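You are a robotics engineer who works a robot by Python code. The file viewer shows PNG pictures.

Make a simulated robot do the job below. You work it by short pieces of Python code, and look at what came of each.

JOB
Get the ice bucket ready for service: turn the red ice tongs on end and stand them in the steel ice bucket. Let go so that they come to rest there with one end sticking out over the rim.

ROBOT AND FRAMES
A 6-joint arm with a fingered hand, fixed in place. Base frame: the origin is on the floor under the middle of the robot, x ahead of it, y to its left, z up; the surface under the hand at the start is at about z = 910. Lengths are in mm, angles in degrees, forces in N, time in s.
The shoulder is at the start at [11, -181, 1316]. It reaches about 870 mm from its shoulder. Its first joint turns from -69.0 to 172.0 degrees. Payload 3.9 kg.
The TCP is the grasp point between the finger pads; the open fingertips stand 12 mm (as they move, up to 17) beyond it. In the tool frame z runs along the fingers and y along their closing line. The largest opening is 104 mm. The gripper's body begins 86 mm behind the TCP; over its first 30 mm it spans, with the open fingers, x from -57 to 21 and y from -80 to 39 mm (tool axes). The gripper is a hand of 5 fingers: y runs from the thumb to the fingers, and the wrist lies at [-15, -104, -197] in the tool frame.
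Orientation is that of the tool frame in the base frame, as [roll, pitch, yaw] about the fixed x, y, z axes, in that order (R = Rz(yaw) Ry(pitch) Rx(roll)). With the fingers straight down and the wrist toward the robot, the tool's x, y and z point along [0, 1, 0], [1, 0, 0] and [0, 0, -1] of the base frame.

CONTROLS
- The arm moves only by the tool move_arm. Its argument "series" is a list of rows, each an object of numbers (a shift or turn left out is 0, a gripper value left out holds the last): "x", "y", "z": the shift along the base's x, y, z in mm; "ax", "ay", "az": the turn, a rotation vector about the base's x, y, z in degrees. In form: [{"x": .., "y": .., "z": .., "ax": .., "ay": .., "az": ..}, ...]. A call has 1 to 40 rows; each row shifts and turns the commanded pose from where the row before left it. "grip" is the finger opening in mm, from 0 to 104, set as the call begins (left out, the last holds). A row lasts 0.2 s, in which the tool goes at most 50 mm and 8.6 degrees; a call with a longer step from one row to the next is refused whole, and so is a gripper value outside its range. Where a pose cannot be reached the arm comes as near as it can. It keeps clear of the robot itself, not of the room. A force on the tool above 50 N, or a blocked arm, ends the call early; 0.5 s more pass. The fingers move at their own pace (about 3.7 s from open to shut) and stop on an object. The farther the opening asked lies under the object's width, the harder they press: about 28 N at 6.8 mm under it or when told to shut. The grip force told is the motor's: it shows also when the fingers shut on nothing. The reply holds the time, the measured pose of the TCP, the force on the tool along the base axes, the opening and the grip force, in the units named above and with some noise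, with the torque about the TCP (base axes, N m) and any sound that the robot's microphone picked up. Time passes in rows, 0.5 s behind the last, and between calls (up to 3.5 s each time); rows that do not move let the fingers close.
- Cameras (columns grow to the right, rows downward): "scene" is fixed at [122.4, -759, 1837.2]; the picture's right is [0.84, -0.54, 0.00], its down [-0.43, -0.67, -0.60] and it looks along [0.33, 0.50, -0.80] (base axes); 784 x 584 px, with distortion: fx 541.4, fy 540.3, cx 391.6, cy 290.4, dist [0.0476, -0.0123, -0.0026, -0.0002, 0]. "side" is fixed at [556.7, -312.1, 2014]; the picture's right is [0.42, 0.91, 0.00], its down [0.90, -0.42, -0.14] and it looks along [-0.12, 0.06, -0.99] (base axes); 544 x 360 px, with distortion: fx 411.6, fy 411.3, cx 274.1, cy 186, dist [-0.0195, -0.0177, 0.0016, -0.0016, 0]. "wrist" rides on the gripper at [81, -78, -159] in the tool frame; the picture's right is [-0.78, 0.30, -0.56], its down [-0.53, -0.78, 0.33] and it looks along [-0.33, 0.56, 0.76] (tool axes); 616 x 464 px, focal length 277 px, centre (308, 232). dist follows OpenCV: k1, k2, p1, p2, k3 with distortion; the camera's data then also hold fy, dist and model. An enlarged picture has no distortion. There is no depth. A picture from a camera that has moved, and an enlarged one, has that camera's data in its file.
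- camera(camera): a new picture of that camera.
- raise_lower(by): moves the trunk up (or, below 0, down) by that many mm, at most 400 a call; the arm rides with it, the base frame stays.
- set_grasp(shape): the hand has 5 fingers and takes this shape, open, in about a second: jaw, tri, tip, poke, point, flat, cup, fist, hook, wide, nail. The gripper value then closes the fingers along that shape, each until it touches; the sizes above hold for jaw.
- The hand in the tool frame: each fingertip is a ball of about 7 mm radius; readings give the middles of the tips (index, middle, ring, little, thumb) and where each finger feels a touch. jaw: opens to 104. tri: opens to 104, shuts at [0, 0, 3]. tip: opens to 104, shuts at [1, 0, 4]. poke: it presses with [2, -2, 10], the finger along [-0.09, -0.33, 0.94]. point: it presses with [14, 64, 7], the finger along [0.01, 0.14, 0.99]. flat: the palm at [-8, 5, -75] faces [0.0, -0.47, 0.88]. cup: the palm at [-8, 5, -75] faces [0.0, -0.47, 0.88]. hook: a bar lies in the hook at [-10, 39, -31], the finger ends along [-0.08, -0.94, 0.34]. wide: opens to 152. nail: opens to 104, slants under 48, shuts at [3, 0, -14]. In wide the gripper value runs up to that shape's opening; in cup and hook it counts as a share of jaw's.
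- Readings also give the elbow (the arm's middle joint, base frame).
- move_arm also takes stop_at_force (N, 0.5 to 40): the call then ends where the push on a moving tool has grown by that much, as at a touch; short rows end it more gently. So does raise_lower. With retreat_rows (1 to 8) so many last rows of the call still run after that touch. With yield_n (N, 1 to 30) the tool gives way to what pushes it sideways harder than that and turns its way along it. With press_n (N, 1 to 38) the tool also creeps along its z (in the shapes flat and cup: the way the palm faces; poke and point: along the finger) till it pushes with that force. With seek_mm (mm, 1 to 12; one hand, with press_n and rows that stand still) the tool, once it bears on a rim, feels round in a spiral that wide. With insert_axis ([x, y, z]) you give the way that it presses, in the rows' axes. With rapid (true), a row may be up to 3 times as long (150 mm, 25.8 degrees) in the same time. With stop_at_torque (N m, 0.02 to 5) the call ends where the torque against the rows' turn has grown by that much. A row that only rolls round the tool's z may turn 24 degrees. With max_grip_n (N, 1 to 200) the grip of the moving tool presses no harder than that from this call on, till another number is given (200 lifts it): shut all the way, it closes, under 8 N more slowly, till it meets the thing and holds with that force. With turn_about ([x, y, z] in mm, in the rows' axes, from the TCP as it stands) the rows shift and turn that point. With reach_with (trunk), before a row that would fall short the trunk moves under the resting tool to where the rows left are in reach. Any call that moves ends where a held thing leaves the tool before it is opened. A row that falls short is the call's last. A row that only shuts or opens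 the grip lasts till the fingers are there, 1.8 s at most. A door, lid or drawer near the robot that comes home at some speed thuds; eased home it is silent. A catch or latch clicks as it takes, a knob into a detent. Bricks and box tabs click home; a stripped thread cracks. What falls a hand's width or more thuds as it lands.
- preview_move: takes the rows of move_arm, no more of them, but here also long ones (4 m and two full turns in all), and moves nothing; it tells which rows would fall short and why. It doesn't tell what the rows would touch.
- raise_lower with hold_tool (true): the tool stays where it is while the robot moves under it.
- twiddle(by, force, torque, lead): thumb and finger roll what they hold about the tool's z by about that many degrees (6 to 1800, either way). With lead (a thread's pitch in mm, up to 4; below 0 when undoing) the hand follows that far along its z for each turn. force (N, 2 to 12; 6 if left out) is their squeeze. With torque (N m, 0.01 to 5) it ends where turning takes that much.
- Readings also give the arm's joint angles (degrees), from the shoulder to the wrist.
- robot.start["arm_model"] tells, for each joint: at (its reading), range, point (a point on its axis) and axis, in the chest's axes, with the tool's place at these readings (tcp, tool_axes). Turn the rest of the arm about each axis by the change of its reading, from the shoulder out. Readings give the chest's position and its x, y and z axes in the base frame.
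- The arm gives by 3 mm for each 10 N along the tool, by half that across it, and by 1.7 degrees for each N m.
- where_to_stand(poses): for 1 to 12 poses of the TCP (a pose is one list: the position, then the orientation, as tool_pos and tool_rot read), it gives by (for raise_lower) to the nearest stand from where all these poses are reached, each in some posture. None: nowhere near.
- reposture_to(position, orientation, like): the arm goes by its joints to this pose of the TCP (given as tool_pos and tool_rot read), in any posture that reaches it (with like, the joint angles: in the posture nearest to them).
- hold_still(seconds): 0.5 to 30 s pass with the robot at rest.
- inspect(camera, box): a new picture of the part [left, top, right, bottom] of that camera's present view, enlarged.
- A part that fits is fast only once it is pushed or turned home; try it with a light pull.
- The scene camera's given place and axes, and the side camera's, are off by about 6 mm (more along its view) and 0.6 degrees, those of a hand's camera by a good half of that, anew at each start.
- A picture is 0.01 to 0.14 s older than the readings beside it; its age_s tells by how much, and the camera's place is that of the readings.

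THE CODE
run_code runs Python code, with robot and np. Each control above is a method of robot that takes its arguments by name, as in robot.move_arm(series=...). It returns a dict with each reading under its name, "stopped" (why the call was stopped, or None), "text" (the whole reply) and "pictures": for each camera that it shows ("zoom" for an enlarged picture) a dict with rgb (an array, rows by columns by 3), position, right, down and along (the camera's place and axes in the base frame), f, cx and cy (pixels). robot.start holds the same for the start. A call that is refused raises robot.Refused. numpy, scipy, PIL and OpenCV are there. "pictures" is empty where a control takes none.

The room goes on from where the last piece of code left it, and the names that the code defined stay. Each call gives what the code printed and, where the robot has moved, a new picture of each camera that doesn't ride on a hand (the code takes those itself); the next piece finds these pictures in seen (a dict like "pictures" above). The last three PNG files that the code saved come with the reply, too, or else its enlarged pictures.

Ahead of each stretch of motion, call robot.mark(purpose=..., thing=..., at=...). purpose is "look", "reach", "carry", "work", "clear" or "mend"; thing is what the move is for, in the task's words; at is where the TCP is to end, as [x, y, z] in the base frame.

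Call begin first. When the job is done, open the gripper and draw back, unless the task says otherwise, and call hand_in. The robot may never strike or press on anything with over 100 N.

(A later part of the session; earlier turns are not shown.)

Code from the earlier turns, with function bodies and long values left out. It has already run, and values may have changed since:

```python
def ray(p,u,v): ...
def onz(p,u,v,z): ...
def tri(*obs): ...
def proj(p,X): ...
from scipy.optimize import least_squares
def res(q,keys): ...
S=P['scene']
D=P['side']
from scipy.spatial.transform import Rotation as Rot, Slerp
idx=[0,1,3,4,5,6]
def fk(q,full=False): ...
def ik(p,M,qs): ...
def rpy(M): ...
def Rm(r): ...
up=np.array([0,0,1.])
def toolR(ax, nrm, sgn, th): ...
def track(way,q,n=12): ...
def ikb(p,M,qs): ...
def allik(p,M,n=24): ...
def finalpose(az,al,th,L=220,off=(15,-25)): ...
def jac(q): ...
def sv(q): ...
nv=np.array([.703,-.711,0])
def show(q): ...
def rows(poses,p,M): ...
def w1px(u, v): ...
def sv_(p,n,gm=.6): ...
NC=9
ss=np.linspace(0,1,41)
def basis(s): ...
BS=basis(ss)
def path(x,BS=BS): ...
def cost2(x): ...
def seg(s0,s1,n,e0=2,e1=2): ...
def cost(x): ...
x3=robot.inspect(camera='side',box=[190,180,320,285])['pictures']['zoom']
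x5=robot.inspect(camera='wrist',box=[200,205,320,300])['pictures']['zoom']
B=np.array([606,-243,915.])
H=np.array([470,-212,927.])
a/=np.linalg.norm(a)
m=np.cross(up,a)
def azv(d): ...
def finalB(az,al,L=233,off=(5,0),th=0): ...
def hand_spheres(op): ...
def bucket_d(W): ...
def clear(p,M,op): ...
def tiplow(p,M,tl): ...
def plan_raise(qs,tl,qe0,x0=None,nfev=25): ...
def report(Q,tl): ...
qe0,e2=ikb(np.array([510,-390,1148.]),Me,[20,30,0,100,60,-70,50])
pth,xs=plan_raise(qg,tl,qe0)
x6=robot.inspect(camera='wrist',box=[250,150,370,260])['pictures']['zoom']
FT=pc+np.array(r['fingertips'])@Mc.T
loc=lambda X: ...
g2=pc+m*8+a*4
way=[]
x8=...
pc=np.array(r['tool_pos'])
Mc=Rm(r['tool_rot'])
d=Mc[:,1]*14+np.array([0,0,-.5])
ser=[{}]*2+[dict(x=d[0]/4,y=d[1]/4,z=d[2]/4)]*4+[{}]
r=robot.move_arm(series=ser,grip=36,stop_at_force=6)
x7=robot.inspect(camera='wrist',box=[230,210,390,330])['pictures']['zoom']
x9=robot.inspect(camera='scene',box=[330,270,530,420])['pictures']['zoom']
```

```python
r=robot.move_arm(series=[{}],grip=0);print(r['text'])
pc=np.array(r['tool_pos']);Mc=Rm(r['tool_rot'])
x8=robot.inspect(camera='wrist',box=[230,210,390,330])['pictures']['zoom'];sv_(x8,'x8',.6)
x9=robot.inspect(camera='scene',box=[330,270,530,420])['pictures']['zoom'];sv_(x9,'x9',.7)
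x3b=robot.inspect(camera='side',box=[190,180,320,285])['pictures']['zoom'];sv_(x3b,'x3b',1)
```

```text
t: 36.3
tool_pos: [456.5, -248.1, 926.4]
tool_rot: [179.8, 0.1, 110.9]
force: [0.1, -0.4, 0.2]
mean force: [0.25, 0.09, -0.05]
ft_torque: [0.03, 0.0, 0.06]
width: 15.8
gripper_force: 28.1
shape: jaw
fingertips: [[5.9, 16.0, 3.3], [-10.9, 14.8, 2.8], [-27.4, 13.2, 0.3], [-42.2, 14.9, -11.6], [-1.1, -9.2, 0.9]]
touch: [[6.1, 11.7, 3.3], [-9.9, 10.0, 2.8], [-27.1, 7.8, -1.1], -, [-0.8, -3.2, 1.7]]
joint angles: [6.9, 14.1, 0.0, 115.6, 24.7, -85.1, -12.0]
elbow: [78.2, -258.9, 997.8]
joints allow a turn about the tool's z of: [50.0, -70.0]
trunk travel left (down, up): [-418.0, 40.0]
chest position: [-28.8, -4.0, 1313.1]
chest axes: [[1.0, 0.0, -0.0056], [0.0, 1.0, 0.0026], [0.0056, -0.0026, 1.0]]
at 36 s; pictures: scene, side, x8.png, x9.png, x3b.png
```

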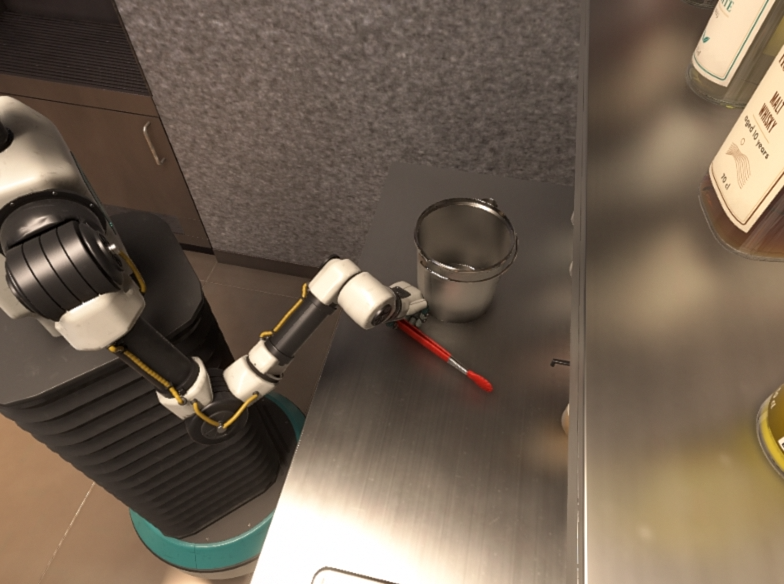

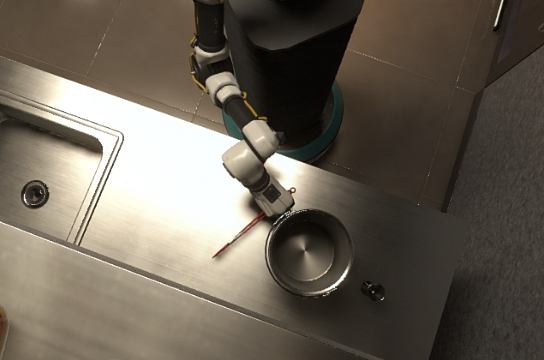

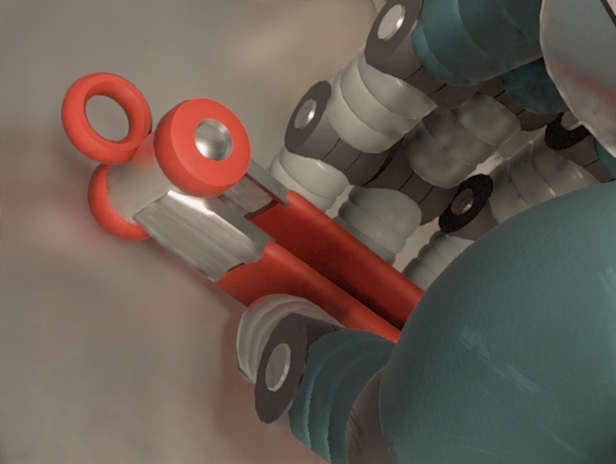

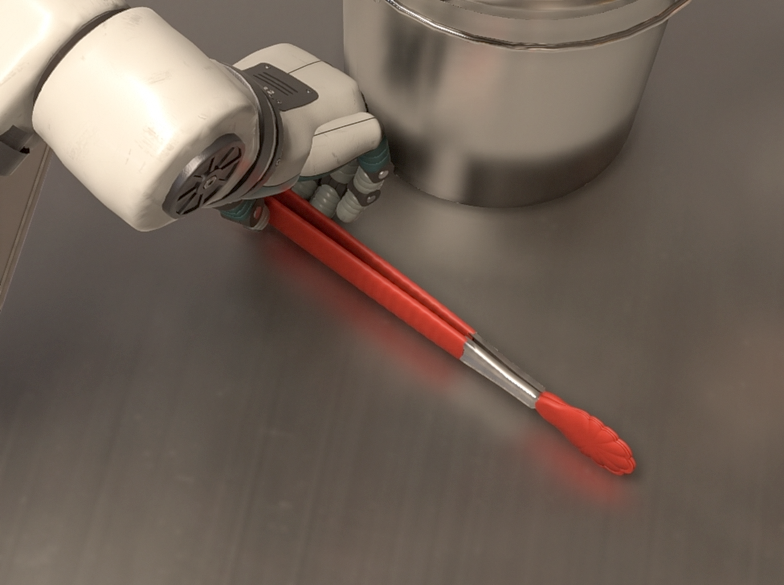

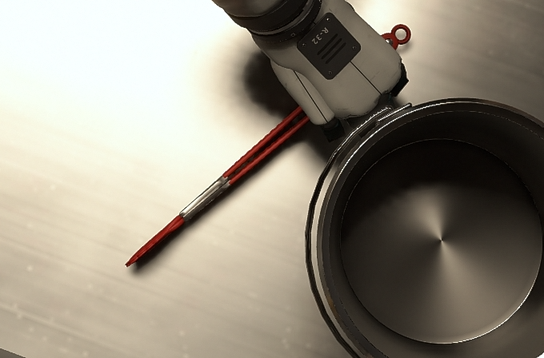

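```python
dB=onz(x3b,440.5,240,915)-onz(x3,440,238,915);print('bucket moved',dB);B=B+dB
tw=onz(x3b,126,265.5,927)+[0,.5,0];tl=(tw-pc)@Mc;hl=(onz(x8,211,139,942)-pc)@Mc;print(tl,hl)
qs,e=ik(pc,Mc,np.array(r['joint angles']));print(qs,e)
HS=hand_spheres(14)
def plan_raise(qs,tl,qe0,x0=None,nfev=30):
    u=tl/np.linalg.norm(tl);p0_,M0_=fk(qs);z0=tiplow(p0_,M0_,tl);c0=float(clear(p0_,M0_,14)[0])
    def pth(x,BS=BS):
        C=np.zeros((NC,7));C[0]=qs;C[1:][:,idx]=x.reshape(-1,6);return BS@C
    TL=np.array([tl,tl*.66,tl*.33,[0,0,0],-u*50])
    def cst(x):
        Q=pth(x);PM=[fk(q) for q in Q];W=np.array([p+TL@M.T for p,M in PM]);R=[]
        be=np.degrees(np.arcsin([-(M@u)[2] for p,M in PM]))
        R+=list((np.diff(Q,2,axis=0)*4).ravel())+list((np.diff(Q,axis=0)*.5).ravel())
        R+=list((np.diff(W[:,[0,3]],2,axis=0)*1.).ravel())+list((np.diff(W[:,0],axis=0)*.4).ravel())+list((np.diff(W[:,3],axis=0)*.1).ravel())
        R+=list(.5*(be-(be[0]+(82-be[0])*ss)))
        R+=[3*(tiplow(p,M,tl)-z0-(3*s+5*s**3)) for (p,M),s in zip(PM,ss)]
        R+=list(3*np.maximum(0,-Q[:,5]-108))+list(3*np.maximum(0,Q[:,3]-135))
        for (p,M),w_,s in zip(PM,W,ss):
            X=p+HS[:,:3]@M.T
            R+=[max(0,28-(28-c0)*np.exp(-s/.08)-(bucket_d(X)-HS[:,3]).min()),max(0,(X@nv+HS[:,3]).max()-735)*.5,max(0,40-bucket_d(w_).min())]
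        R+=list(.15*(Q[-1]-qe0))
        return np.array(R)
    if x0 is None: x0=np.array([(qs+(qe0-qs)*s)[idx] for s in np.linspace(0,1,NC)[1:]]).ravel()
    so=least_squares(cst,x0,max_nfev=nfev);return pth,so.x
pth,xs=plan_raise(qs,tl,qe0,xs);report(pth(xs)[::3],tl)
def sample(f,s0,s1,n,e0=2,e1=2):
    sd=np.linspace(s0,s1,200);PM=[fk(q) for q in f(basis(sd))]
    d=[max(np.linalg.norm(b[0]-a_[0])/40,np.degrees(Rot.from_matrix(b[1]@a_[1].T).magnitude())/8) for a_,b in zip(PM[:-1],PM[1:])]
    c=np.r_[0,np.cumsum(d)];k=np.arange(n);w_=np.minimum(1,np.minimum((k+1)/(e0+1),(n-k)/(e1+1)));u=np.cumsum(w_)/w_.sum()
    return [fk(q) for q in f(basis(np.interp(u*c[-1],c,sd)))]
way=sample(lambda b:pth(xs,b),0,1,22,3,2);ser=rows(way,pc,Mc);A_=np.array([list(s.values()) for s in ser]);print(np.linalg.norm(A_[:,:3],axis=1),np.linalg.norm(A_[:,3:],axis=1))
print(robot.preview_move(series=ser)['text'])
```

```text
bucket moved [ 1.5 -0.3  0. ]
[-233.9  -18.9   -0.3] [ 29.5   6.9 -15.6]
[  6.7  14.6   0.  115.2  25.2 -84.3 -11.9] 9.080953476177189e-13
[  7.  15. 115.  25. -84. -12.] sv-1.76 tcp [ 456. -248.  926.] tip [ 522. -473.  927.] low 911 beta -0 az -6 clr 6.3 n 568 elb [  77. -265. 1001.]
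[  7.  24. 118.  40. -87.  -7.] sv-1.55 tcp [ 438. -256.  946.] tip [ 519. -476.  925.] low 911 beta 5 az 132 clr 20.5 n 564 elb [  74. -318. 1020.]
[  8.  33. 118.  54. -89.  -3.] sv-1.42 tcp [ 424. -263.  967.] tip [ 514. -475.  923.] low 911 beta 11 az 137 clr 24.5 n 564 elb [  77. -364. 1046.]
[ 10.  41. 116.  67. -89.  -0.] sv-1.35 tcp [ 414. -270.  989.] tip [ 508. -474.  921.] low 912 beta 17 az 138 clr 30.6 n 585 elb [  82. -398. 1074.]
[ 12.  47. 113.  79. -87.   1.] sv-1.30 tcp [ 411. -277. 1012.] tip [ 503. -472.  919.] low 912 beta 23 az 134 clr 28.9 n 609 elb [  86. -423. 1100.]
[ 14.  51. 109.  89. -85.   2.] sv-1.28 tcp [ 414. -284. 1035.] tip [ 498. -469.  918.] low 912 beta 30 az 128 clr 28.2 n 633 elb [  89. -440. 1122.]
[ 15.  55. 105.  98. -83.   2.] sv-1.26 tcp [ 421. -293. 1056.] tip [ 495. -467.  917.] low 913 beta 36 az 122 clr 29.0 n 654 elb [  90. -452. 1139.]
[ 17.  57. 100. 106. -80.   2.] sv-1.24 tcp [ 432. -303. 1076.] tip [ 493. -464.  917.] low 913 beta 43 az 116 clr 28.9 n 674 elb [  91. -460. 1152.]
[ 17.  59.  95. 112. -77.   3.] sv-1.22 tcp [ 444. -315. 1094.] tip [ 492. -461.  916.] low 914 beta 49 az 109 clr 33.5 n 690 elb [  90. -465. 1162.]
[ 18.  61.  91. 118. -73.   3.] sv-1.20 tcp [ 458. -329. 1109.] tip [ 491. -458.  916.] low 914 beta 55 az 104 clr 40.2 n 703 elb [  89. -470. 1170.]
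[ 18.  62.  87. 123. -70.   4.] sv-1.17 tcp [ 471. -345. 1123.] tip [ 491. -455.  916.] low 915 beta 62 az 98 clr 48.3 n 714 elb [  88. -473. 1176.]
[ 18.  63.  83. 128. -67.   5.] sv-1.15 tcp [ 483. -362. 1134.] tip [ 491. -451.  917.] low 916 beta 68 az 93 clr 60.3 n 722 elb [  87. -475. 1180.]
[ 18.  63.  80. 132. -64.   6.] sv-1.12 tcp [ 494. -381. 1143.] tip [ 491. -448.  918.] low 917 beta 73 az 88 clr 71.4 n 728 elb [  85. -477. 1183.]
[ 17.  64.  76. 136. -61.   7.] sv-1.10 tcp [ 504. -401. 1149.] tip [ 491. -446.  919.] low 918 beta 79 az 83 clr 84.1 n 733 elb [  83. -478. 1185.]
[ 5.2 10.1 14.5 18.9 18.7 18.8 18.9 18.4 17.6 16.9 16.5 16.  15.7 15.5 15.4 15.4 15.3 15.3 15.3 15.3 10.3  5.2] [1.3 2.5 3.8 5.1 5.1 5.  5.  5.  5.  5.1 5.1 5.1 5.1 5.1 5.1 5.1 5.1 5.1 5.1 5.1 3.4 1.7]
every row is in reach
fingertips at the last pose, as now bent (base frame): [[523.0, -405.0, 1157.0], [521.0, -408.0, 1140.0], [520.0, -413.0, 1124.0], [520.0, -428.0, 1111.0], [498.0, -405.0, 1149.0]]
at 36 s; pictures: scene, side
```

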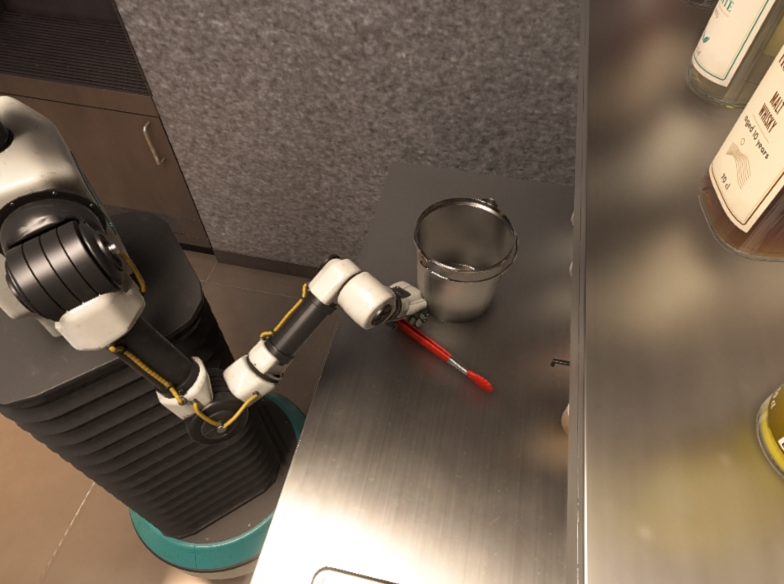

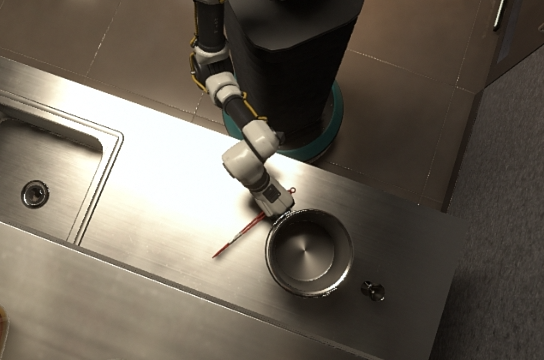

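```python
robot.mark(purpose='carry',thing='red ice tongs',at=[640.,-195.,1142.])
r=robot.move_arm(series=ser);print(r['text'])
pc=np.array(r['tool_pos']);Mc=Rm(r['tool_rot'])
x8=robot.inspect(camera='wrist',box=[230,210,390,330])['pictures']['zoom'];sv_(x8,'x8',.6)
w7=robot.camera(camera='wrist')['pictures']['wrist'];sv_(w7,'w7',.8)
for p in (w7,S,D): print(proj(p,pc+Mc@tl))
```

```text
t: 41.2
tool_pos: [506.2, -406.8, 1151.0]
tool_rot: [165.9, -80.5, 96.2]
force: [0.3, 0.6, -0.8]
ft_torque: [0.01, -0.02, 0.03]
width: 14.0
gripper_force: 28.2
shape: jaw
fingertips: [[3.9, 15.4, 2.7], [-11.8, 13.0, 3.6], [-26.7, 10.2, -1.3], [-42.2, 14.9, -11.6], [-0.4, -10.0, 2.3]]
touch: [[5.0, 11.2, 2.8], [-10.6, 8.3, 1.7], [-26.0, 4.8, -1.1], -, [0.6, -5.6, 2.3]]
joint angles: [16.5, 64.3, 0.0, 77.1, 137.9, -58.8, 8.3]
elbow: [81.7, -479.1, 1187.0]
joints allow a turn about the tool's z of: [80.0, -50.0]
trunk travel left (down, up): [-418.0, 40.0]
chest position: [-27.3, -5.4, 1314.6]
chest axes: [[1.0, 0.0, -0.0057], [0.0, 1.0, 0.0044], [0.0057, -0.0044, 1.0]]
[[493.  421.3]]
[[465.8 386.1]]
[[218.6 242.1]]
at 41 s; pictures: scene, side, x8.png, w7.png
```

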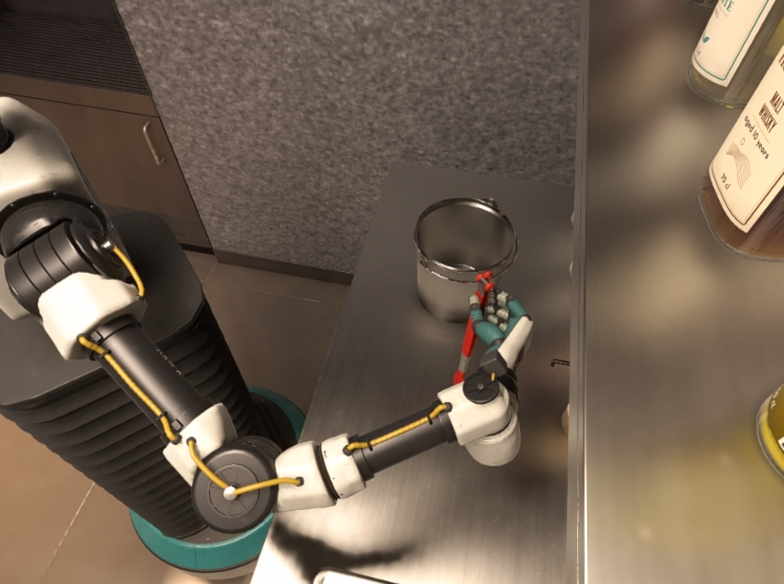

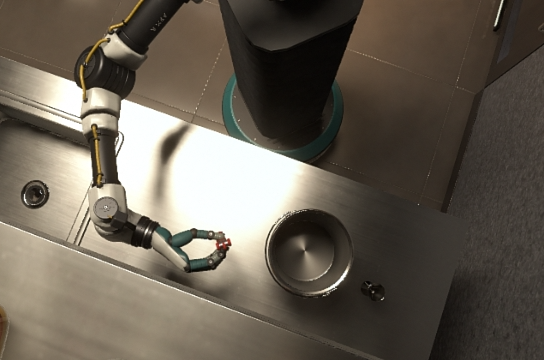

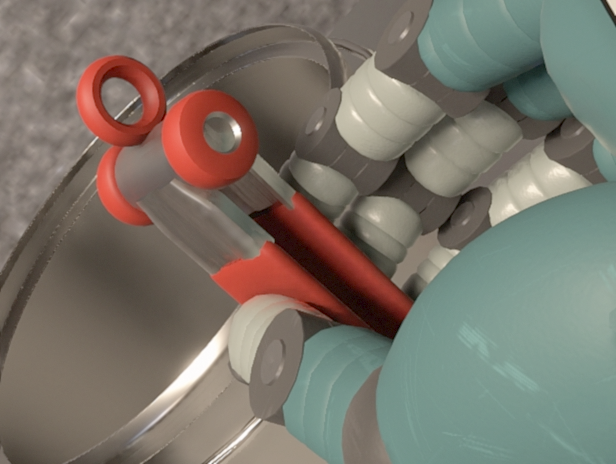

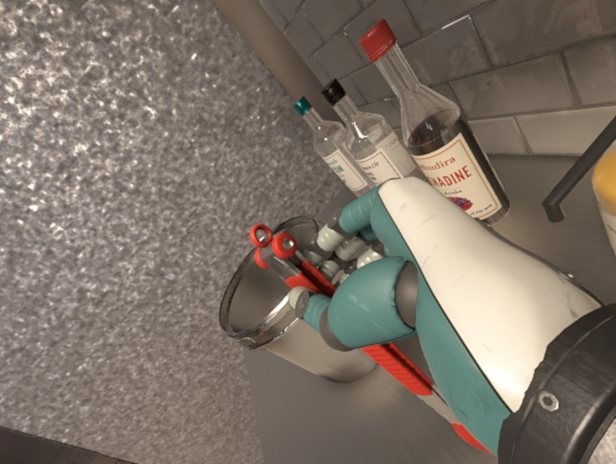

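```python
v1=robot.inspect(camera='wrist',box=[370,350,520,463])['pictures']['zoom'];sv_(v1,'v1',.7)
v2=robot.inspect(camera='scene',box=[400,260,580,395])['pictures']['zoom'];sv_(v2,'v2',.7)
```

```text
at 41 s; pictures: v1.png, v2.png
```

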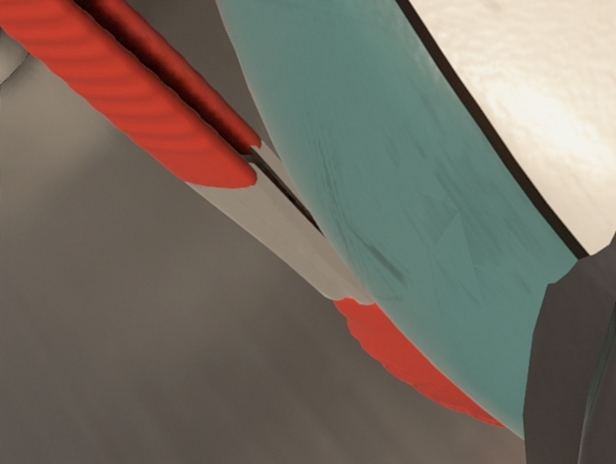

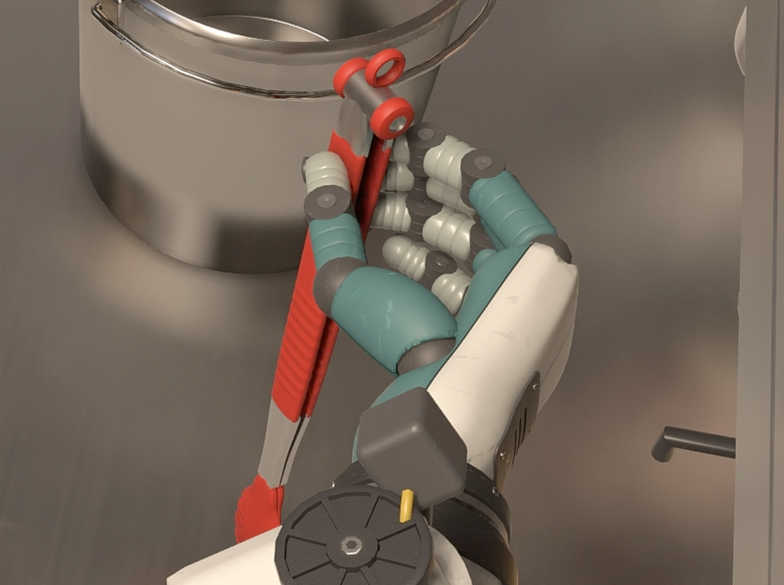

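```python
def ontoolx(p,u,v,x):
    o,d=ray(p,u,v);o=(o-pc)@Mc;d=d@Mc;return o+d*(x-o[0])/d[0]
print(ontoolx(v1,352,300,-175),ontoolx(v1,250,158,-130),ontoolx(x8,222,132,30))
sp=ontoolx(v1,352,300,-175)+[0,5,0];g0=np.array([0,2.5,0.]);tl=g0+(sp-g0)/np.linalg.norm(sp-g0)*234.5;print(tl)
ul=(tl-g0)/np.linalg.norm(tl-g0)
def poseB(az,al,lat,tip):
    l=azv(az);y=np.cross(l,up)
    ax=-(up+l*np.tan(np.radians(al))+y*np.tan(np.radians(lat)));ax/=np.linalg.norm(ax)
    M=Rot.align_vectors([ax,l],[ul,[0,0,1]],weights=[1e6,1])[0].as_matrix()
    return B+l*tip[0]+y*tip[1]+up*tip[2]-M@tl,M
for al,lat,tip in ((17,-5,(8,18,0)),(17,-7,(8,22,0)),(20,-6,(0,20,0)),(20,-6,(8,20,0)),(15,-6,(22,20,0)),(18,-2,(10,5,0))):
    pf,Mf=poseB(55,al,lat,tip);q,e=ikb(pf,Mf,[26,8,0,102,27,-52,65])
    X=pf+Mf@tl;ax=Mf@ul;Xr=X+ax*(1085-X[2])/ax[2]
    print(al,lat,tip,pf.round(),'clr',[tuple(map(float,clear(pf,Mf,o)[:2])) for o in (14,44)],'r at rim',np.hypot(*(Xr-B)[:2]).round(),q,round(e,1),fk(q,True)[2][3].round())
```

```text
[-175.   -35.8   -1. ] [-130.   -23.3   -9.1] [ 30.    5.6 -24.8]
[-230.4  -41.3   -1.3]
17 -5 (8, 18, 0) [ 648. -179. 1138.] clr [(14.9, 8.0), (15.2, 8.0)] r at rim 60.0 [ 23.4   8.9   0.  101.5  34.5 -41.2  47.3] 0.0 [ 167. -232. 1027.]
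17 -7 (8, 22, 0) [ 645. -177. 1137.] clr [(15.1, 29.0), (15.1, 29.0)] r at rim 60.0 [ 22.4   8.6   0.  102.1  34.8 -39.7  45.2] 0.0 [ 163. -231. 1024.]
20 -6 (0, 20, 0) [ 649. -175. 1134.] clr [(11.0, 8.0), (11.5, 8.0)] r at rim 62.0 [ 23.8   7.6   0.  101.5  31.7 -43.2  46. ] 0.0 [ 170. -225. 1027.]
20 -6 (8, 20, 0) [ 653. -168. 1134.] clr [(6.7, 8.0), (9.9, 8.0)] r at rim 70.0 [ 24.6   6.3   0.  100.6  30.8 -43.3  45.4] 0.0 [ 175. -218. 1029.]
15 -6 (22, 20, 0) [ 650. -172. 1140.] clr [(13.0, 8.0), (13.5, 29.0)] r at rim 68.0 [ 23.1   8.    0.  100.9  35.8 -38.6  45.7] 0.0 [ 167. -227. 1026.]
18 -2 (10, 5, 0) [ 650. -173. 1137.] clr [(10.7, 8.0), (11.7, 8.0)] r at rim 65.0 [ 24.6   7.6   0.  101.2  31.9 -44.7  50.2] 0.0 [ 174. -225. 1029.]
at 41 s; pictures: none, as the robot has not moved
```

```python
tl=g0+ul*237
pf,Mf=poseB(57,16,-6,(22,20,0));p25=pf+up*22
qs,e=ik(pc,Mc,np.array(r['joint angles']));qf,e=ikb(p25,Mf,[23,8,0,101,35,-40,45])
from scipy.interpolate import CubicSpline
t0=pc+Mc@tl;tf=p25+Mf@tl;print(t0,tf)
KP=np.array([t0,[500,-410,1020],[540,-352,1125],[585,-285,1148],[618,-248,1095],[632,-239,1010],tf])
cu=np.r_[0,np.cumsum(np.linalg.norm(np.diff(KP,axis=0),axis=1))];cs=CubicSpline(cu/cu[-1],KP,bc_type='natural');print(cu)
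_,Mm=poseB(58,8,0,(0,0,0))
from scipy.spatial.transform import RotationSpline
rs=RotationSpline([0,.5,1],Rot.from_matrix([Mc,Mm,Mf]))
n=28;k=np.arange(n);w_=np.minimum(1,np.minimum((k+1)/4,(n-k)/5));u_=np.cumsum(w_)/w_.sum()
way=[(cs(s)-rs(s).as_matrix()@tl,rs(s).as_matrix()) for s in u_]
q=qs.copy()
for p,M in way:
    q,e=ik(p,M,q);X=p+HS[:,:3]@M.T;top=X[:,2]+HS[:,3];nn=X@nv+HS[:,3]
    TW=p+np.array([g0+ul*s for s in np.linspace(0,237,20)])@M.T
    print(q[idx].round(),round(e,1),'sv%.2f'%sv(q),p.round(),'tip',(p+M@tl).round(),'tongs clr %.0f'%bucket_d(TW).min(),'hand',float(clear(p,M,14)[0]),'top %.0f n %.0f'%(top.max(),nn.max()),'cam n %.0f'%nn[-2])
ser=rows(way,pc,Mc);print(robot.preview_move(series=ser)['text'])
```

```text
[ 468.8 -440.7  919.9] [ 636.3 -235.8  937. ]
[  0.  109.3 235.7 319.6 392.2 478.8 552. ]
[ 16.  65.  77. 139. -58.   8.] 0.0 sv-1.08 [ 507. -405. 1156.] tip [ 470. -439.  925.] tongs clr 99 hand 88.6 top 1282 n 733 cam n 690
[ 16.  66.  79. 139. -56.   9.] 0.0 sv-1.05 [ 510. -403. 1167.] tip [ 474. -436.  935.] tongs clr 97 hand 90.5 top 1292 n 732 cam n 687
[ 15.  68.  82. 141. -52.  10.] 0.0 sv-1.00 [ 514. -399. 1183.] tip [ 479. -432.  951.] tongs clr 95 hand 94.2 top 1307 n 731 cam n 682
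[ 13.  71.  86. 142. -46.  12.] 0.0 sv-0.90 [ 518. -394. 1204.] tip [ 485. -425.  971.] tongs clr 92 hand 102.9 top 1327 n 729 cam n 674
[ 12.  74.  90. 143. -41.  14.] 0.0 sv-0.79 [ 523. -389. 1225.] tip [ 492. -419.  992.] tongs clr 88 hand 115.1 top 1346 n 726 cam n 667
[ 12.  77.  93. 143. -36.  17.] 0.0 sv-0.66 [ 527. -383. 1246.] tip [ 498. -412. 1013.] tongs clr 84 hand 128.5 top 1366 n 723 cam n 658
[ 11.  79.  97. 142. -30.  21.] 0.0 sv-0.54 [ 531. -377. 1267.] tip [ 504. -405. 1033.] tongs clr 79 hand 142.5 top 1385 n 719 cam n 650
[ 12.  82. 100. 139. -25.  26.] 0.0 sv-0.43 [ 535. -370. 1288.] tip [ 510. -398. 1054.] tongs clr 73 hand 157.7 top 1404 n 715 cam n 640
[ 12.  82. 105. 129. -20.  37.] 0.0 sv-0.35 [ 539. -362. 1308.] tip [ 516. -389. 1074.] tongs clr 66 hand 173.2 top 1423 n 710 cam n 631
[ 14.  80. 110. 108. -18.  57.] 0.0 sv-0.38 [ 544. -352. 1327.] tip [ 523. -379. 1093.] tongs clr 56 hand 188.5 top 1440 n 706 cam n 621
[ 18.  72. 112.  86. -24.  73.] 0.0 sv-0.74 [ 550. -340. 1344.] tip [ 531. -366. 1110.] tongs clr 48 hand 203.0 top 1456 n 701 cam n 610
[ 25.  63. 114.  73. -33.  80.] 0.0 sv-1.00 [ 558. -324. 1360.] tip [ 540. -351. 1126.] tongs clr 40 hand 216.5 top 1471 n 695 cam n 600
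[ 31.  54. 115.  63. -43.  82.] 0.0 sv-1.33 [ 568. -306. 1373.] tip [ 552. -334. 1139.] tongs clr 41 hand 228.4 top 1483 n 688 cam n 589
[ 36.  45. 115.  56. -50.  82.] 0.0 sv-1.59 [ 579. -286. 1382.] tip [ 564. -315. 1148.] tongs clr 49 hand 237.2 top 1491 n 681 cam n 578
[ 39.  37. 114.  50. -56.  80.] 0.0 sv-1.74 [ 591. -265. 1384.] tip [ 576. -297. 1150.] tongs clr 57 hand 240.9 top 1494 n 675 cam n 569
[ 41.  30. 114.  45. -59.  77.] 0.0 sv-1.83 [ 603. -246. 1379.] tip [ 589. -280. 1146.] tongs clr 65 hand 237.1 top 1489 n 670 cam n 561
[ 41.  24. 113.  41. -60.  74.] 0.0 sv-1.90 [ 614. -229. 1366.] tip [ 600. -266. 1133.] tongs clr 71 hand 222.7 top 1476 n 666 cam n 555
[ 40.  20. 112.  38. -60.  71.] 0.0 sv-1.94 [ 624. -215. 1347.] tip [ 611. -255. 1114.] tongs clr 75 hand 204.4 top 1458 n 663 cam n 551
[ 39.  17. 110.  36. -58.  68.] 0.0 sv-1.96 [ 632. -204. 1325.] tip [ 619. -247. 1093.] tongs clr 74 hand 183.9 top 1437 n 661 cam n 547
[ 37.  15. 109.  35. -56.  65.] 0.0 sv-1.96 [ 638. -196. 1303.] tip [ 624. -243. 1071.] tongs clr 66 hand 163.1 top 1415 n 659 cam n 545
[ 35.  14. 108.  34. -54.  62.] 0.0 sv-1.95 [ 641. -190. 1280.] tip [ 628. -240. 1049.] tongs clr 58 hand 142.5 top 1394 n 658 cam n 543
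[ 33.  12. 107.  34. -52.  59.] 0.0 sv-1.92 [ 644. -185. 1257.] tip [ 631. -239. 1027.] tongs clr 50 hand 121.2 top 1372 n 657 cam n 540
[ 31.  11. 106.  35. -50.  56.] 0.0 sv-1.89 [ 646. -181. 1233.] tip [ 632. -239. 1004.] tongs clr 43 hand 98.4 top 1350 n 655 cam n 538
[ 29.  10. 105.  35. -48.  53.] 0.0 sv-1.85 [ 647. -176. 1210.] tip [ 634. -238.  982.] tongs clr 35 hand 75.6 top 1327 n 654 cam n 535
[ 28.  10. 104.  35. -46.  50.] 0.0 sv-1.81 [ 648. -172. 1191.] tip [ 635. -237.  964.] tongs clr 28 hand 57.5 top 1309 n 652 cam n 533
[ 27.   9. 103.  36. -45.  48.] 0.0 sv-1.77 [ 649. -170. 1177.] tip [ 636. -236.  951.] tongs clr 23 hand 44.1 top 1296 n 651 cam n 531
[ 26.   9. 103.  36. -44.  47.] 0.0 sv-1.75 [ 649. -168. 1168.] tip [ 636. -236.  942.] tongs clr 19 hand 35.5 top 1287 n 650 cam n 529
[ 26.   8. 102.  36. -43.  47.] 0.0 sv-1.74 [ 650. -167. 1163.] tip [ 636. -236.  937.] tongs clr 17 hand 31.2 top 1282 n 649 cam n 529
every row is in reach
fingertips at the last pose, as now bent (base frame): [[664.0, -171.0, 1170.0], [663.0, -175.0, 1155.0], [660.0, -183.0, 1141.0], [659.0, -200.0, 1130.0], [643.0, -161.0, 1159.0]]
at 41 s; pictures: scene, side
```

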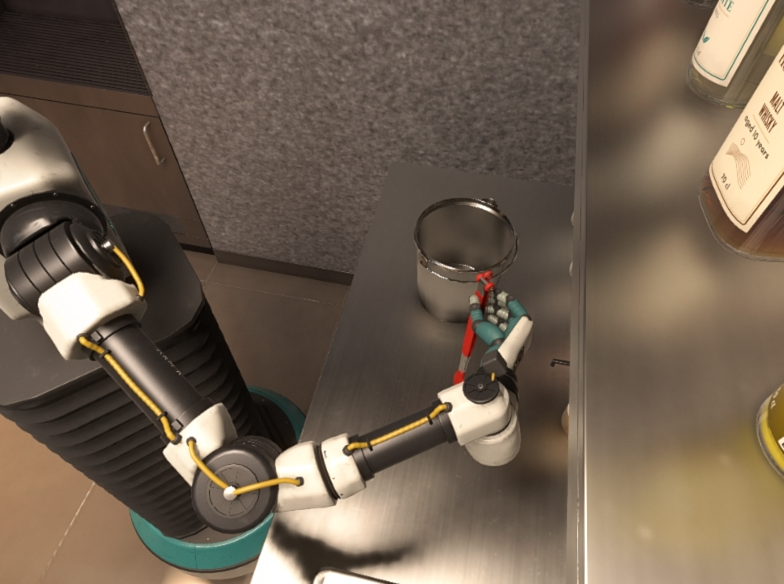

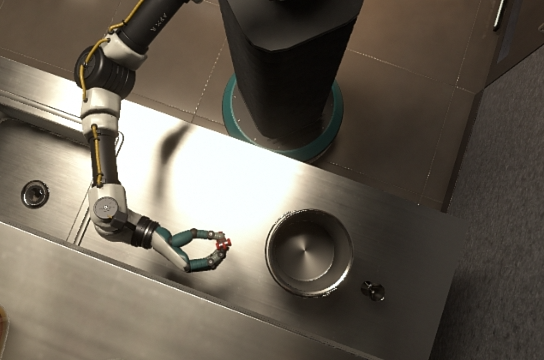

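```python
qa=qf.copy()
Q0=[qs];q=qs.copy()
for s in ss[1:]:
    q,e=ik(cs(s)-rs(s).as_matrix()@tl,rs(s).as_matrix(),q);Q0.append(q)
x0=np.linalg.lstsq(BS,np.array(Q0),rcond=None)[0][1:-1][:,idx].ravel()
TLs=np.array([g0+ul*s for s in np.linspace(0,237,16)])
def shelf_d(X): 
    a_=705-X@nv;b_=1450-X[:,2];return np.hypot(np.maximum(a_,0),np.maximum(b_,0))+np.minimum(0,np.maximum(a_,b_))
def cost3(x):
    Q=path(x);PM=[fk(q) for q in Q];W=np.array([[p,p+M@tl] for p,M in PM]);R=[]
    R+=list((np.diff(Q,2,axis=0)*6).ravel())+list((np.diff(Q,axis=0)*1.2).ravel())
    R+=list((np.diff(W,2,axis=0)*1.).ravel())+list((np.diff(W,axis=0)*.2).ravel())
    R+=list(2*np.maximum(0,Q[:,1]-66))
    for (p,M),s in zip(PM,ss):
        X=p+HS[:,:3]@M.T;tilt=np.degrees(np.arccos(-(M@ul)[2]))
        R+=[2*max(0,tilt-(12+6*max(0,s-.55)/.45)),max(0,40-(shelf_d(X)-HS[:,3]).min()),max(0,(X@nv+HS[:,3]).max()-738),
            2*max(0,min(38,17+(1-s)*150)-bucket_d(p+TLs@M.T).min())]
    return np.array(R)
so=least_squares(cost3,x0,max_nfev=30)
way=sample(lambda b:path(so.x,b),0,1,28,3,4);q=qs.copy()
for p,M in way:
    q,e=ik(p,M,q);X=p+HS[:,:3]@M.T
    print(q[idx].round(),'sv%.2f'%sv(q),p.round(),'tip',(p+M@tl).round(),'tongs clr %.0f'%bucket_d(p+TLs@M.T).min(),'hand',float(clear(p,M,14)[0]),'shelf %.0f'%(shelf_d(X)-HS[:,3]).min(),'tilt %.0f'%np.degrees(np.arccos(-(M@ul)[2])))
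ser=rows(way,pc,Mc);print(robot.preview_move(series=ser)['text'])
v3=robot.inspect(camera='side',box=[150,270,290,359])['pictures']['zoom'];sv_(v3,'v3',.7)
v4=robot.inspect(camera='scene',box=[520,250,640,340])['pictures']['zoom'];sv_(v4,'v4',.7)
```

```text
[ 17.  64.  76. 138. -59.   8.] sv-1.09 [ 508. -405. 1156.] tip [ 471. -439.  925.] tongs clr 98 hand 87.5 shelf 172 tilt 13
[ 18.  64.  77. 137. -59.  10.] sv-1.10 [ 512. -402. 1165.] tip [ 477. -436.  934.] tongs clr 95 hand 87.4 shelf 163 tilt 13
[ 19.  64.  79. 135. -58.  12.] sv-1.10 [ 518. -396. 1179.] tip [ 484. -432.  948.] tongs clr 90 hand 88.1 shelf 149 tilt 12
[ 21.  64.  81. 133. -56.  15.] sv-1.11 [ 525. -389. 1198.] tip [ 494. -427.  967.] tongs clr 85 hand 93.5 shelf 132 tilt 12
[ 23.  64.  83. 130. -55.  18.] sv-1.12 [ 532. -382. 1217.] tip [ 504. -422.  986.] tongs clr 80 hand 103.1 shelf 115 tilt 12
[ 25.  64.  86. 127. -54.  21.] sv-1.14 [ 538. -375. 1237.] tip [ 514. -416. 1005.] tongs clr 74 hand 114.3 shelf 99 tilt 12
[ 27.  63.  88. 124. -53.  24.] sv-1.15 [ 543. -368. 1256.] tip [ 524. -411. 1025.] tongs clr 70 hand 127.4 shelf 84 tilt 12
[ 29.  63.  90. 121. -52.  28.] sv-1.17 [ 548. -360. 1276.] tip [ 534. -406. 1045.] tongs clr 65 hand 142.7 shelf 73 tilt 12
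[ 31.  62.  92. 117. -51.  31.] sv-1.19 [ 552. -352. 1296.] tip [ 544. -400. 1064.] tongs clr 60 hand 159.4 shelf 65 tilt 12
[ 33.  61.  94. 113. -49.  34.] sv-1.23 [ 556. -344. 1315.] tip [ 554. -393. 1084.] tongs clr 54 hand 176.7 shelf 62 tilt 12
[ 35.  59.  96. 109. -48.  37.] sv-1.28 [ 561. -334. 1334.] tip [ 565. -384. 1102.] tongs clr 46 hand 194.0 shelf 64 tilt 12
[ 37.  57.  98. 104. -48.  40.] sv-1.36 [ 566. -322. 1351.] tip [ 577. -371. 1120.] tongs clr 40 hand 210.5 shelf 60 tilt 12
[ 38.  54. 100.  99. -47.  44.] sv-1.44 [ 571. -306. 1364.] tip [ 590. -354. 1134.] tongs clr 38 hand 224.3 shelf 51 tilt 12
[ 39.  49. 102.  92. -46.  47.] sv-1.41 [ 579. -287. 1370.] tip [ 604. -332. 1139.] tongs clr 40 hand 230.2 shelf 52 tilt 12
[ 39.  45. 104.  86. -46.  49.] sv-1.39 [ 588. -269. 1364.] tip [ 615. -311. 1132.] tongs clr 38 hand 222.0 shelf 63 tilt 12
[ 38.  41. 105.  80. -46.  50.] sv-1.40 [ 597. -253. 1351.] tip [ 623. -295. 1120.] tongs clr 38 hand 205.0 shelf 77 tilt 12
[ 37.  37. 105.  75. -46.  51.] sv-1.42 [ 605. -241. 1336.] tip [ 630. -282. 1104.] tongs clr 42 hand 187.2 shelf 92 tilt 11
[ 35.  33. 106.  70. -46.  51.] sv-1.44 [ 612. -230. 1318.] tip [ 635. -273. 1087.] tongs clr 46 hand 169.3 shelf 109 tilt 11
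[ 34.  30. 106.  66. -46.  51.] sv-1.47 [ 619. -221. 1300.] tip [ 638. -266. 1068.] tongs clr 49 hand 151.7 shelf 126 tilt 11
[ 33.  27. 106.  61. -45.  51.] sv-1.51 [ 625. -213. 1281.] tip [ 641. -261. 1050.] tongs clr 49 hand 134.3 shelf 144 tilt 12
[ 32.  24. 105.  57. -45.  50.] sv-1.54 [ 631. -206. 1262.] tip [ 642. -256. 1031.] tongs clr 48 hand 117.0 shelf 162 tilt 12
[ 30.  21. 105.  53. -45.  50.] sv-1.58 [ 636. -198. 1242.] tip [ 643. -252. 1012.] tongs clr 48 hand 100.1 shelf 180 tilt 13
[ 29.  17. 105.  49. -45.  49.] sv-1.62 [ 640. -191. 1222.] tip [ 643. -248.  993.] tongs clr 45 hand 84.1 shelf 198 tilt 14
[ 28.  14. 104.  45. -44.  48.] sv-1.66 [ 644. -183. 1203.] tip [ 642. -244.  974.] tongs clr 37 hand 69.3 shelf 217 tilt 15
[ 27.  12. 103.  41. -44.  48.] sv-1.69 [ 647. -177. 1187.] tip [ 640. -240.  959.] tongs clr 30 hand 54.4 shelf 232 tilt 15
[ 26.  10. 103.  39. -44.  47.] sv-1.71 [ 648. -172. 1175.] tip [ 638. -238.  948.] tongs clr 24 hand 42.7 shelf 243 tilt 16
[ 26.   9. 103.  37. -44.  47.] sv-1.73 [ 649. -169. 1167.] tip [ 637. -236.  941.] tongs clr 19 hand 35.0 shelf 250 tilt 17
[ 26.   8. 102.  36. -43.  47.] sv-1.74 [ 650. -167. 1163.] tip [ 636. -236.  937.] tongs clr 17 hand 31.2 shelf 253 tilt 17
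every row is in reach
fingertips at the last pose, as now bent (base frame): [[664.0, -170.0, 1170.0], [664.0, -175.0, 1155.0], [661.0, -183.0, 1141.0], [659.0, -200.0, 1130.0], [643.0, -161.0, 1159.0]]
at 41 s; pictures: scene, side, v3.png, v4.png
```

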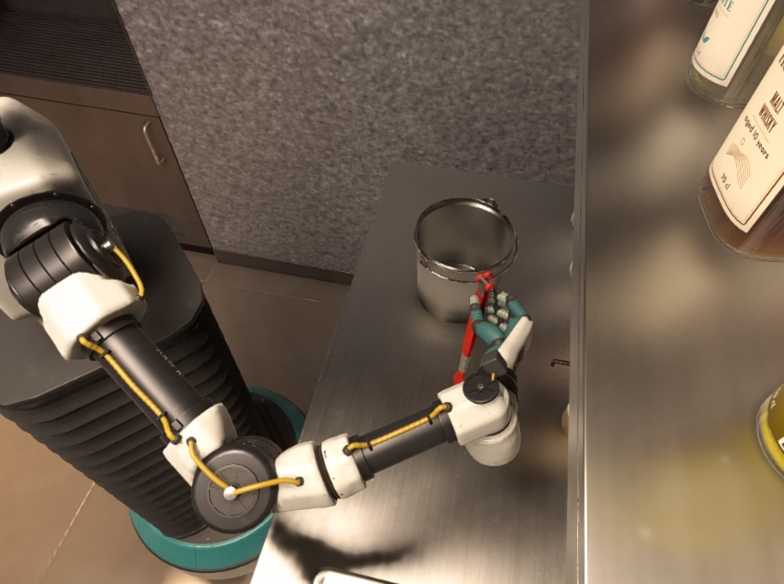

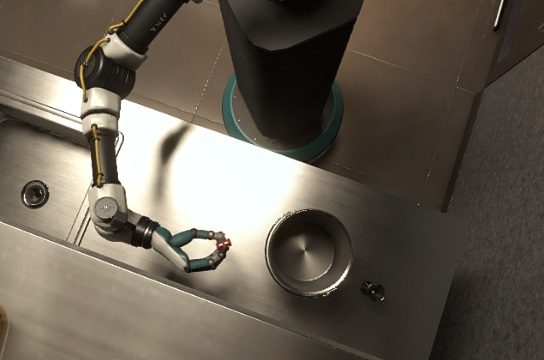

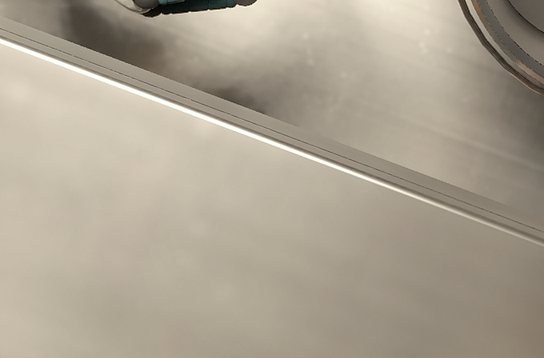

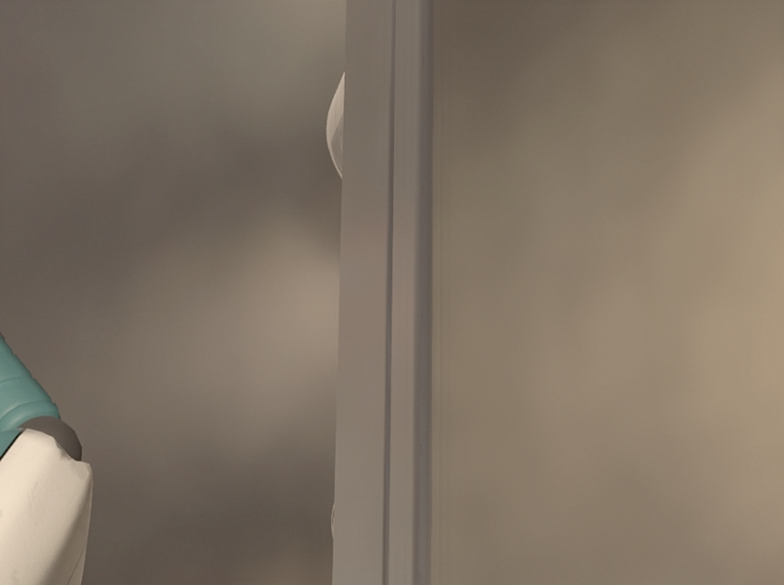

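```python
def plane(p,a_,b_):
    o,d1=ray(p,*a_);_,d2=ray(p,*b_);n_=np.cross(d1,d2);n_/=np.linalg.norm(n_);return o,n_*-np.sign(n_@nv)
o1,n1=plane(v3,(0,17),(543,224))
mn=[(((p+HS[:,:3]@M.T)-o1)@n1-HS[:,3]).min() for p,M in way];print(np.round(mn))
if min(mn)>15:
    robot.mark(purpose='carry',thing='red ice tongs',at=[float(v) for v in pf])
    r=robot.move_arm(series=ser);print(r['text'])
    pc=np.array(r['tool_pos']);Mc=Rm(r['tool_rot'])
    x8=robot.inspect(camera='wrist',box=[170,180,470,400])['pictures']['zoom'];sv_(x8,'x8',.6)
    x1=robot.inspect(camera='scene',box=[375,150,555,290])['pictures']['zoom'];sv_(x1,'x1',.7)
    x2=robot.inspect(camera='side',box=[240,195,400,305])['pictures']['zoom'];sv_(x2,'x2',.7)
```

```text
[ 22.  20.  18.  16.  15.  14.  12.  10.   9.   9.  11.  13.  18.  26.  35.  43.  50.  57.  63.  69.  74.  80.  86.  93.  99. 104. 107. 109.]
at 41 s; pictures: none, as the robot has not moved
```

```python
o,d=ray(v4,339,290);X=o+d*((o1-o)@n1)/(d@n1);print('shelf lower edge',X,X@nv)
if X[2]>1400:
    robot.mark(purpose='carry',thing='red ice tongs',at=[float(v) for v in pf])
    r=robot.move_arm(series=ser);print(r['text'])
    pc=np.array(r['tool_pos']);Mc=Rm(r['tool_rot'])
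    x8=robot.inspect(camera='wrist',box=[170,180,470,400])['pictures']['zoom'];sv_(x8,'x8',.6)
    x1=robot.inspect(camera='scene',box=[375,150,555,290])['pictures']['zoom'];sv_(x1,'x1',.7)
    x2=robot.inspect(camera='side',box=[240,195,400,305])['pictures']['zoom'];sv_(x2,'x2',.7)
```

```text
shelf lower edge [ 295.6 -666.6 1605.2] 681.770729688477
t: 47.9
tool_pos: [650.1, -167.7, 1162.7]
tool_rot: [134.2, -67.2, 103.8]
force: [-0.9, 0.0, -1.2]
ft_torque: [0.06, -0.01, 0.01]
width: 13.8
gripper_force: 28.3
shape: jaw
fingertips: [[3.9, 15.4, 2.7], [-11.5, 11.0, 3.0], [-26.9, 10.2, -0.5], [-42.2, 14.9, -11.6], [-1.1, -10.1, 1.9]]
touch: [[5.1, 10.5, 3.0], [-10.2, 7.4, 2.7], [-27.3, 4.9, -0.8], -, [-1.0, -6.2, 2.1]]
joint angles: [25.9, 8.3, 0.0, 102.6, 36.0, -44.0, 46.5]
elbow: [179.1, -228.8, 1031.7]
joints allow a turn about the tool's z of: [150.0, -120.0]
trunk travel left (down, up): [-418.0, 40.0]
chest position: [-26.7, -4.0, 1314.3]
chest axes: [[1.0, 0.0, -0.0064], [0.0, 1.0, 0.0024], [0.0064, -0.0024, 1.0]]
at 48 s; pictures: scene, side, x8.png, x1.png, x2.png
```

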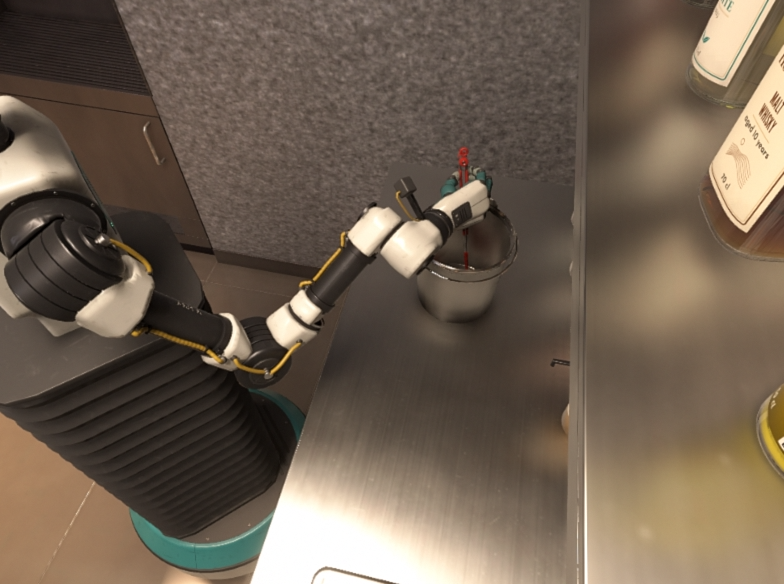

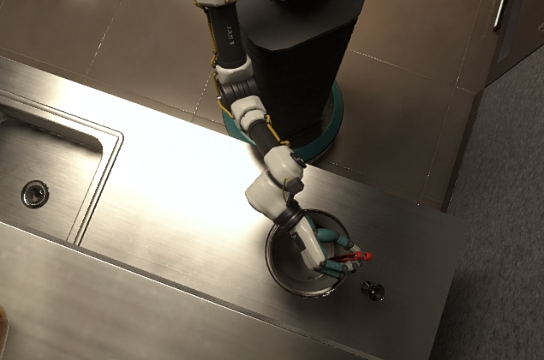

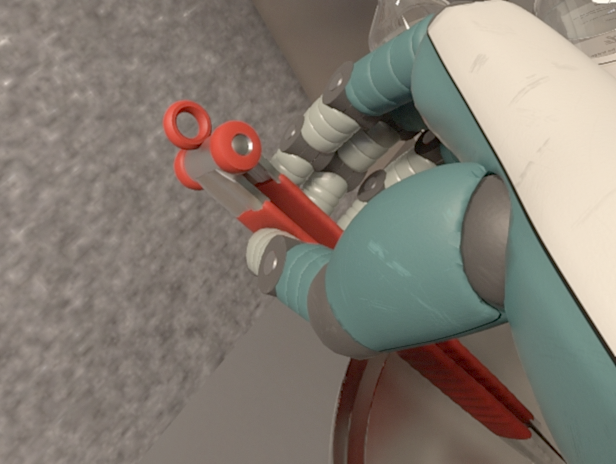

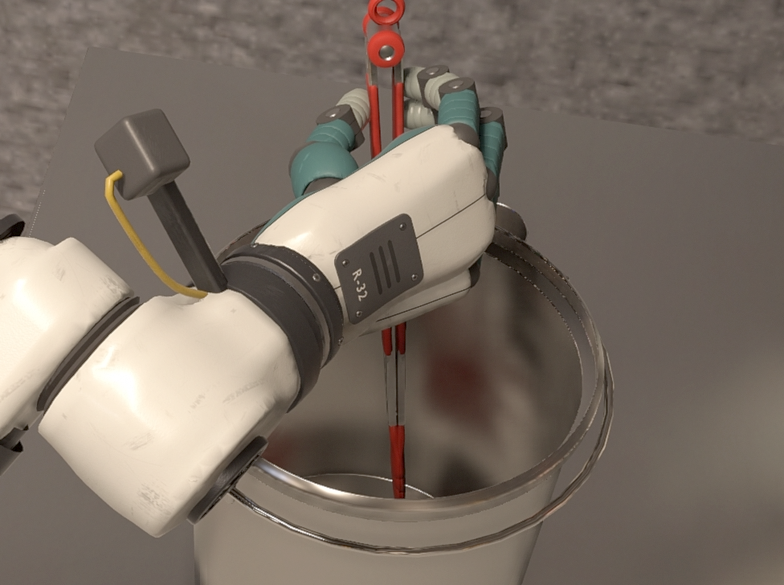

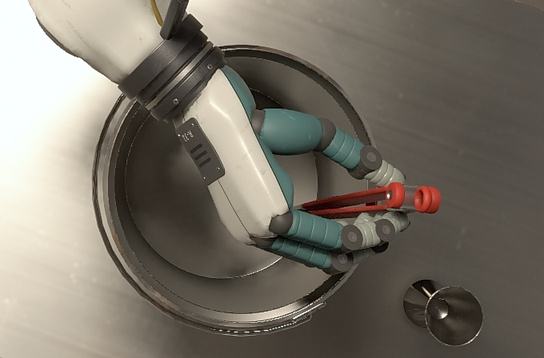

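```python
ser=[dict(z=-4)]*3+[dict(z=-2.5)]*2+[dict(z=-1.2)]*10
r=robot.move_arm(series=ser,stop_at_force=2);print(r['text'])
pc=np.array(r['tool_pos']);Mc=Rm(r['tool_rot']);print(pc+Mc@tl,clear(pc,Mc,14),clear(pc,Mc,50))
x1=robot.inspect(camera='scene',box=[375,150,555,290])['pictures']['zoom'];sv_(x1,'x1',.7)
x2=robot.inspect(camera='side',box=[240,195,400,305])['pictures']['zoom'];sv_(x2,'x2',.7)
```

```text
t: 50.6
tool_pos: [650.2, -167.6, 1141.8]
tool_rot: [134.1, -67.0, 103.9]
force: [0.1, 0.4, 0.1]
ft_torque: [-0.01, -0.02, -0.01]
width: 14.0
gripper_force: 28.5
shape: jaw
fingertips: [[5.0, 14.3, 3.8], [-11.9, 11.7, 1.3], [-28.0, 9.1, -1.2], [-42.2, 14.9, -11.6], [0.5, -10.9, 2.6]]
touch: [[5.6, 10.8, 2.8], [-10.8, 6.9, 2.6], [-25.9, 4.0, -1.8], -, [-0.6, -6.1, 1.7]]
joint angles: [24.3, 8.1, 0.0, 101.2, 37.6, -41.5, 44.1]
elbow: [172.5, -229.2, 1028.2]
joints allow a turn about the tool's z of: [150.0, -110.0]
trunk travel left (down, up): [-418.0, 40.0]
chest position: [-26.9, -3.9, 1314.3]
chest axes: [[1.0, 0.0001, -0.0062], [0.0, 1.0, 0.0023], [0.0062, -0.0023, 1.0]]
stopped in row 11: the force on the tool changed by as much as was asked; the commanded pose now lies on the row's line, as far along as the tool got
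[ 636.5 -237.2  916.1] (np.float64(13.9), 8, 1102, 1262) (np.float64(13.5), 12, 1102, 1262)
at 51 s; pictures: scene, side, x1.png, x2.png
```

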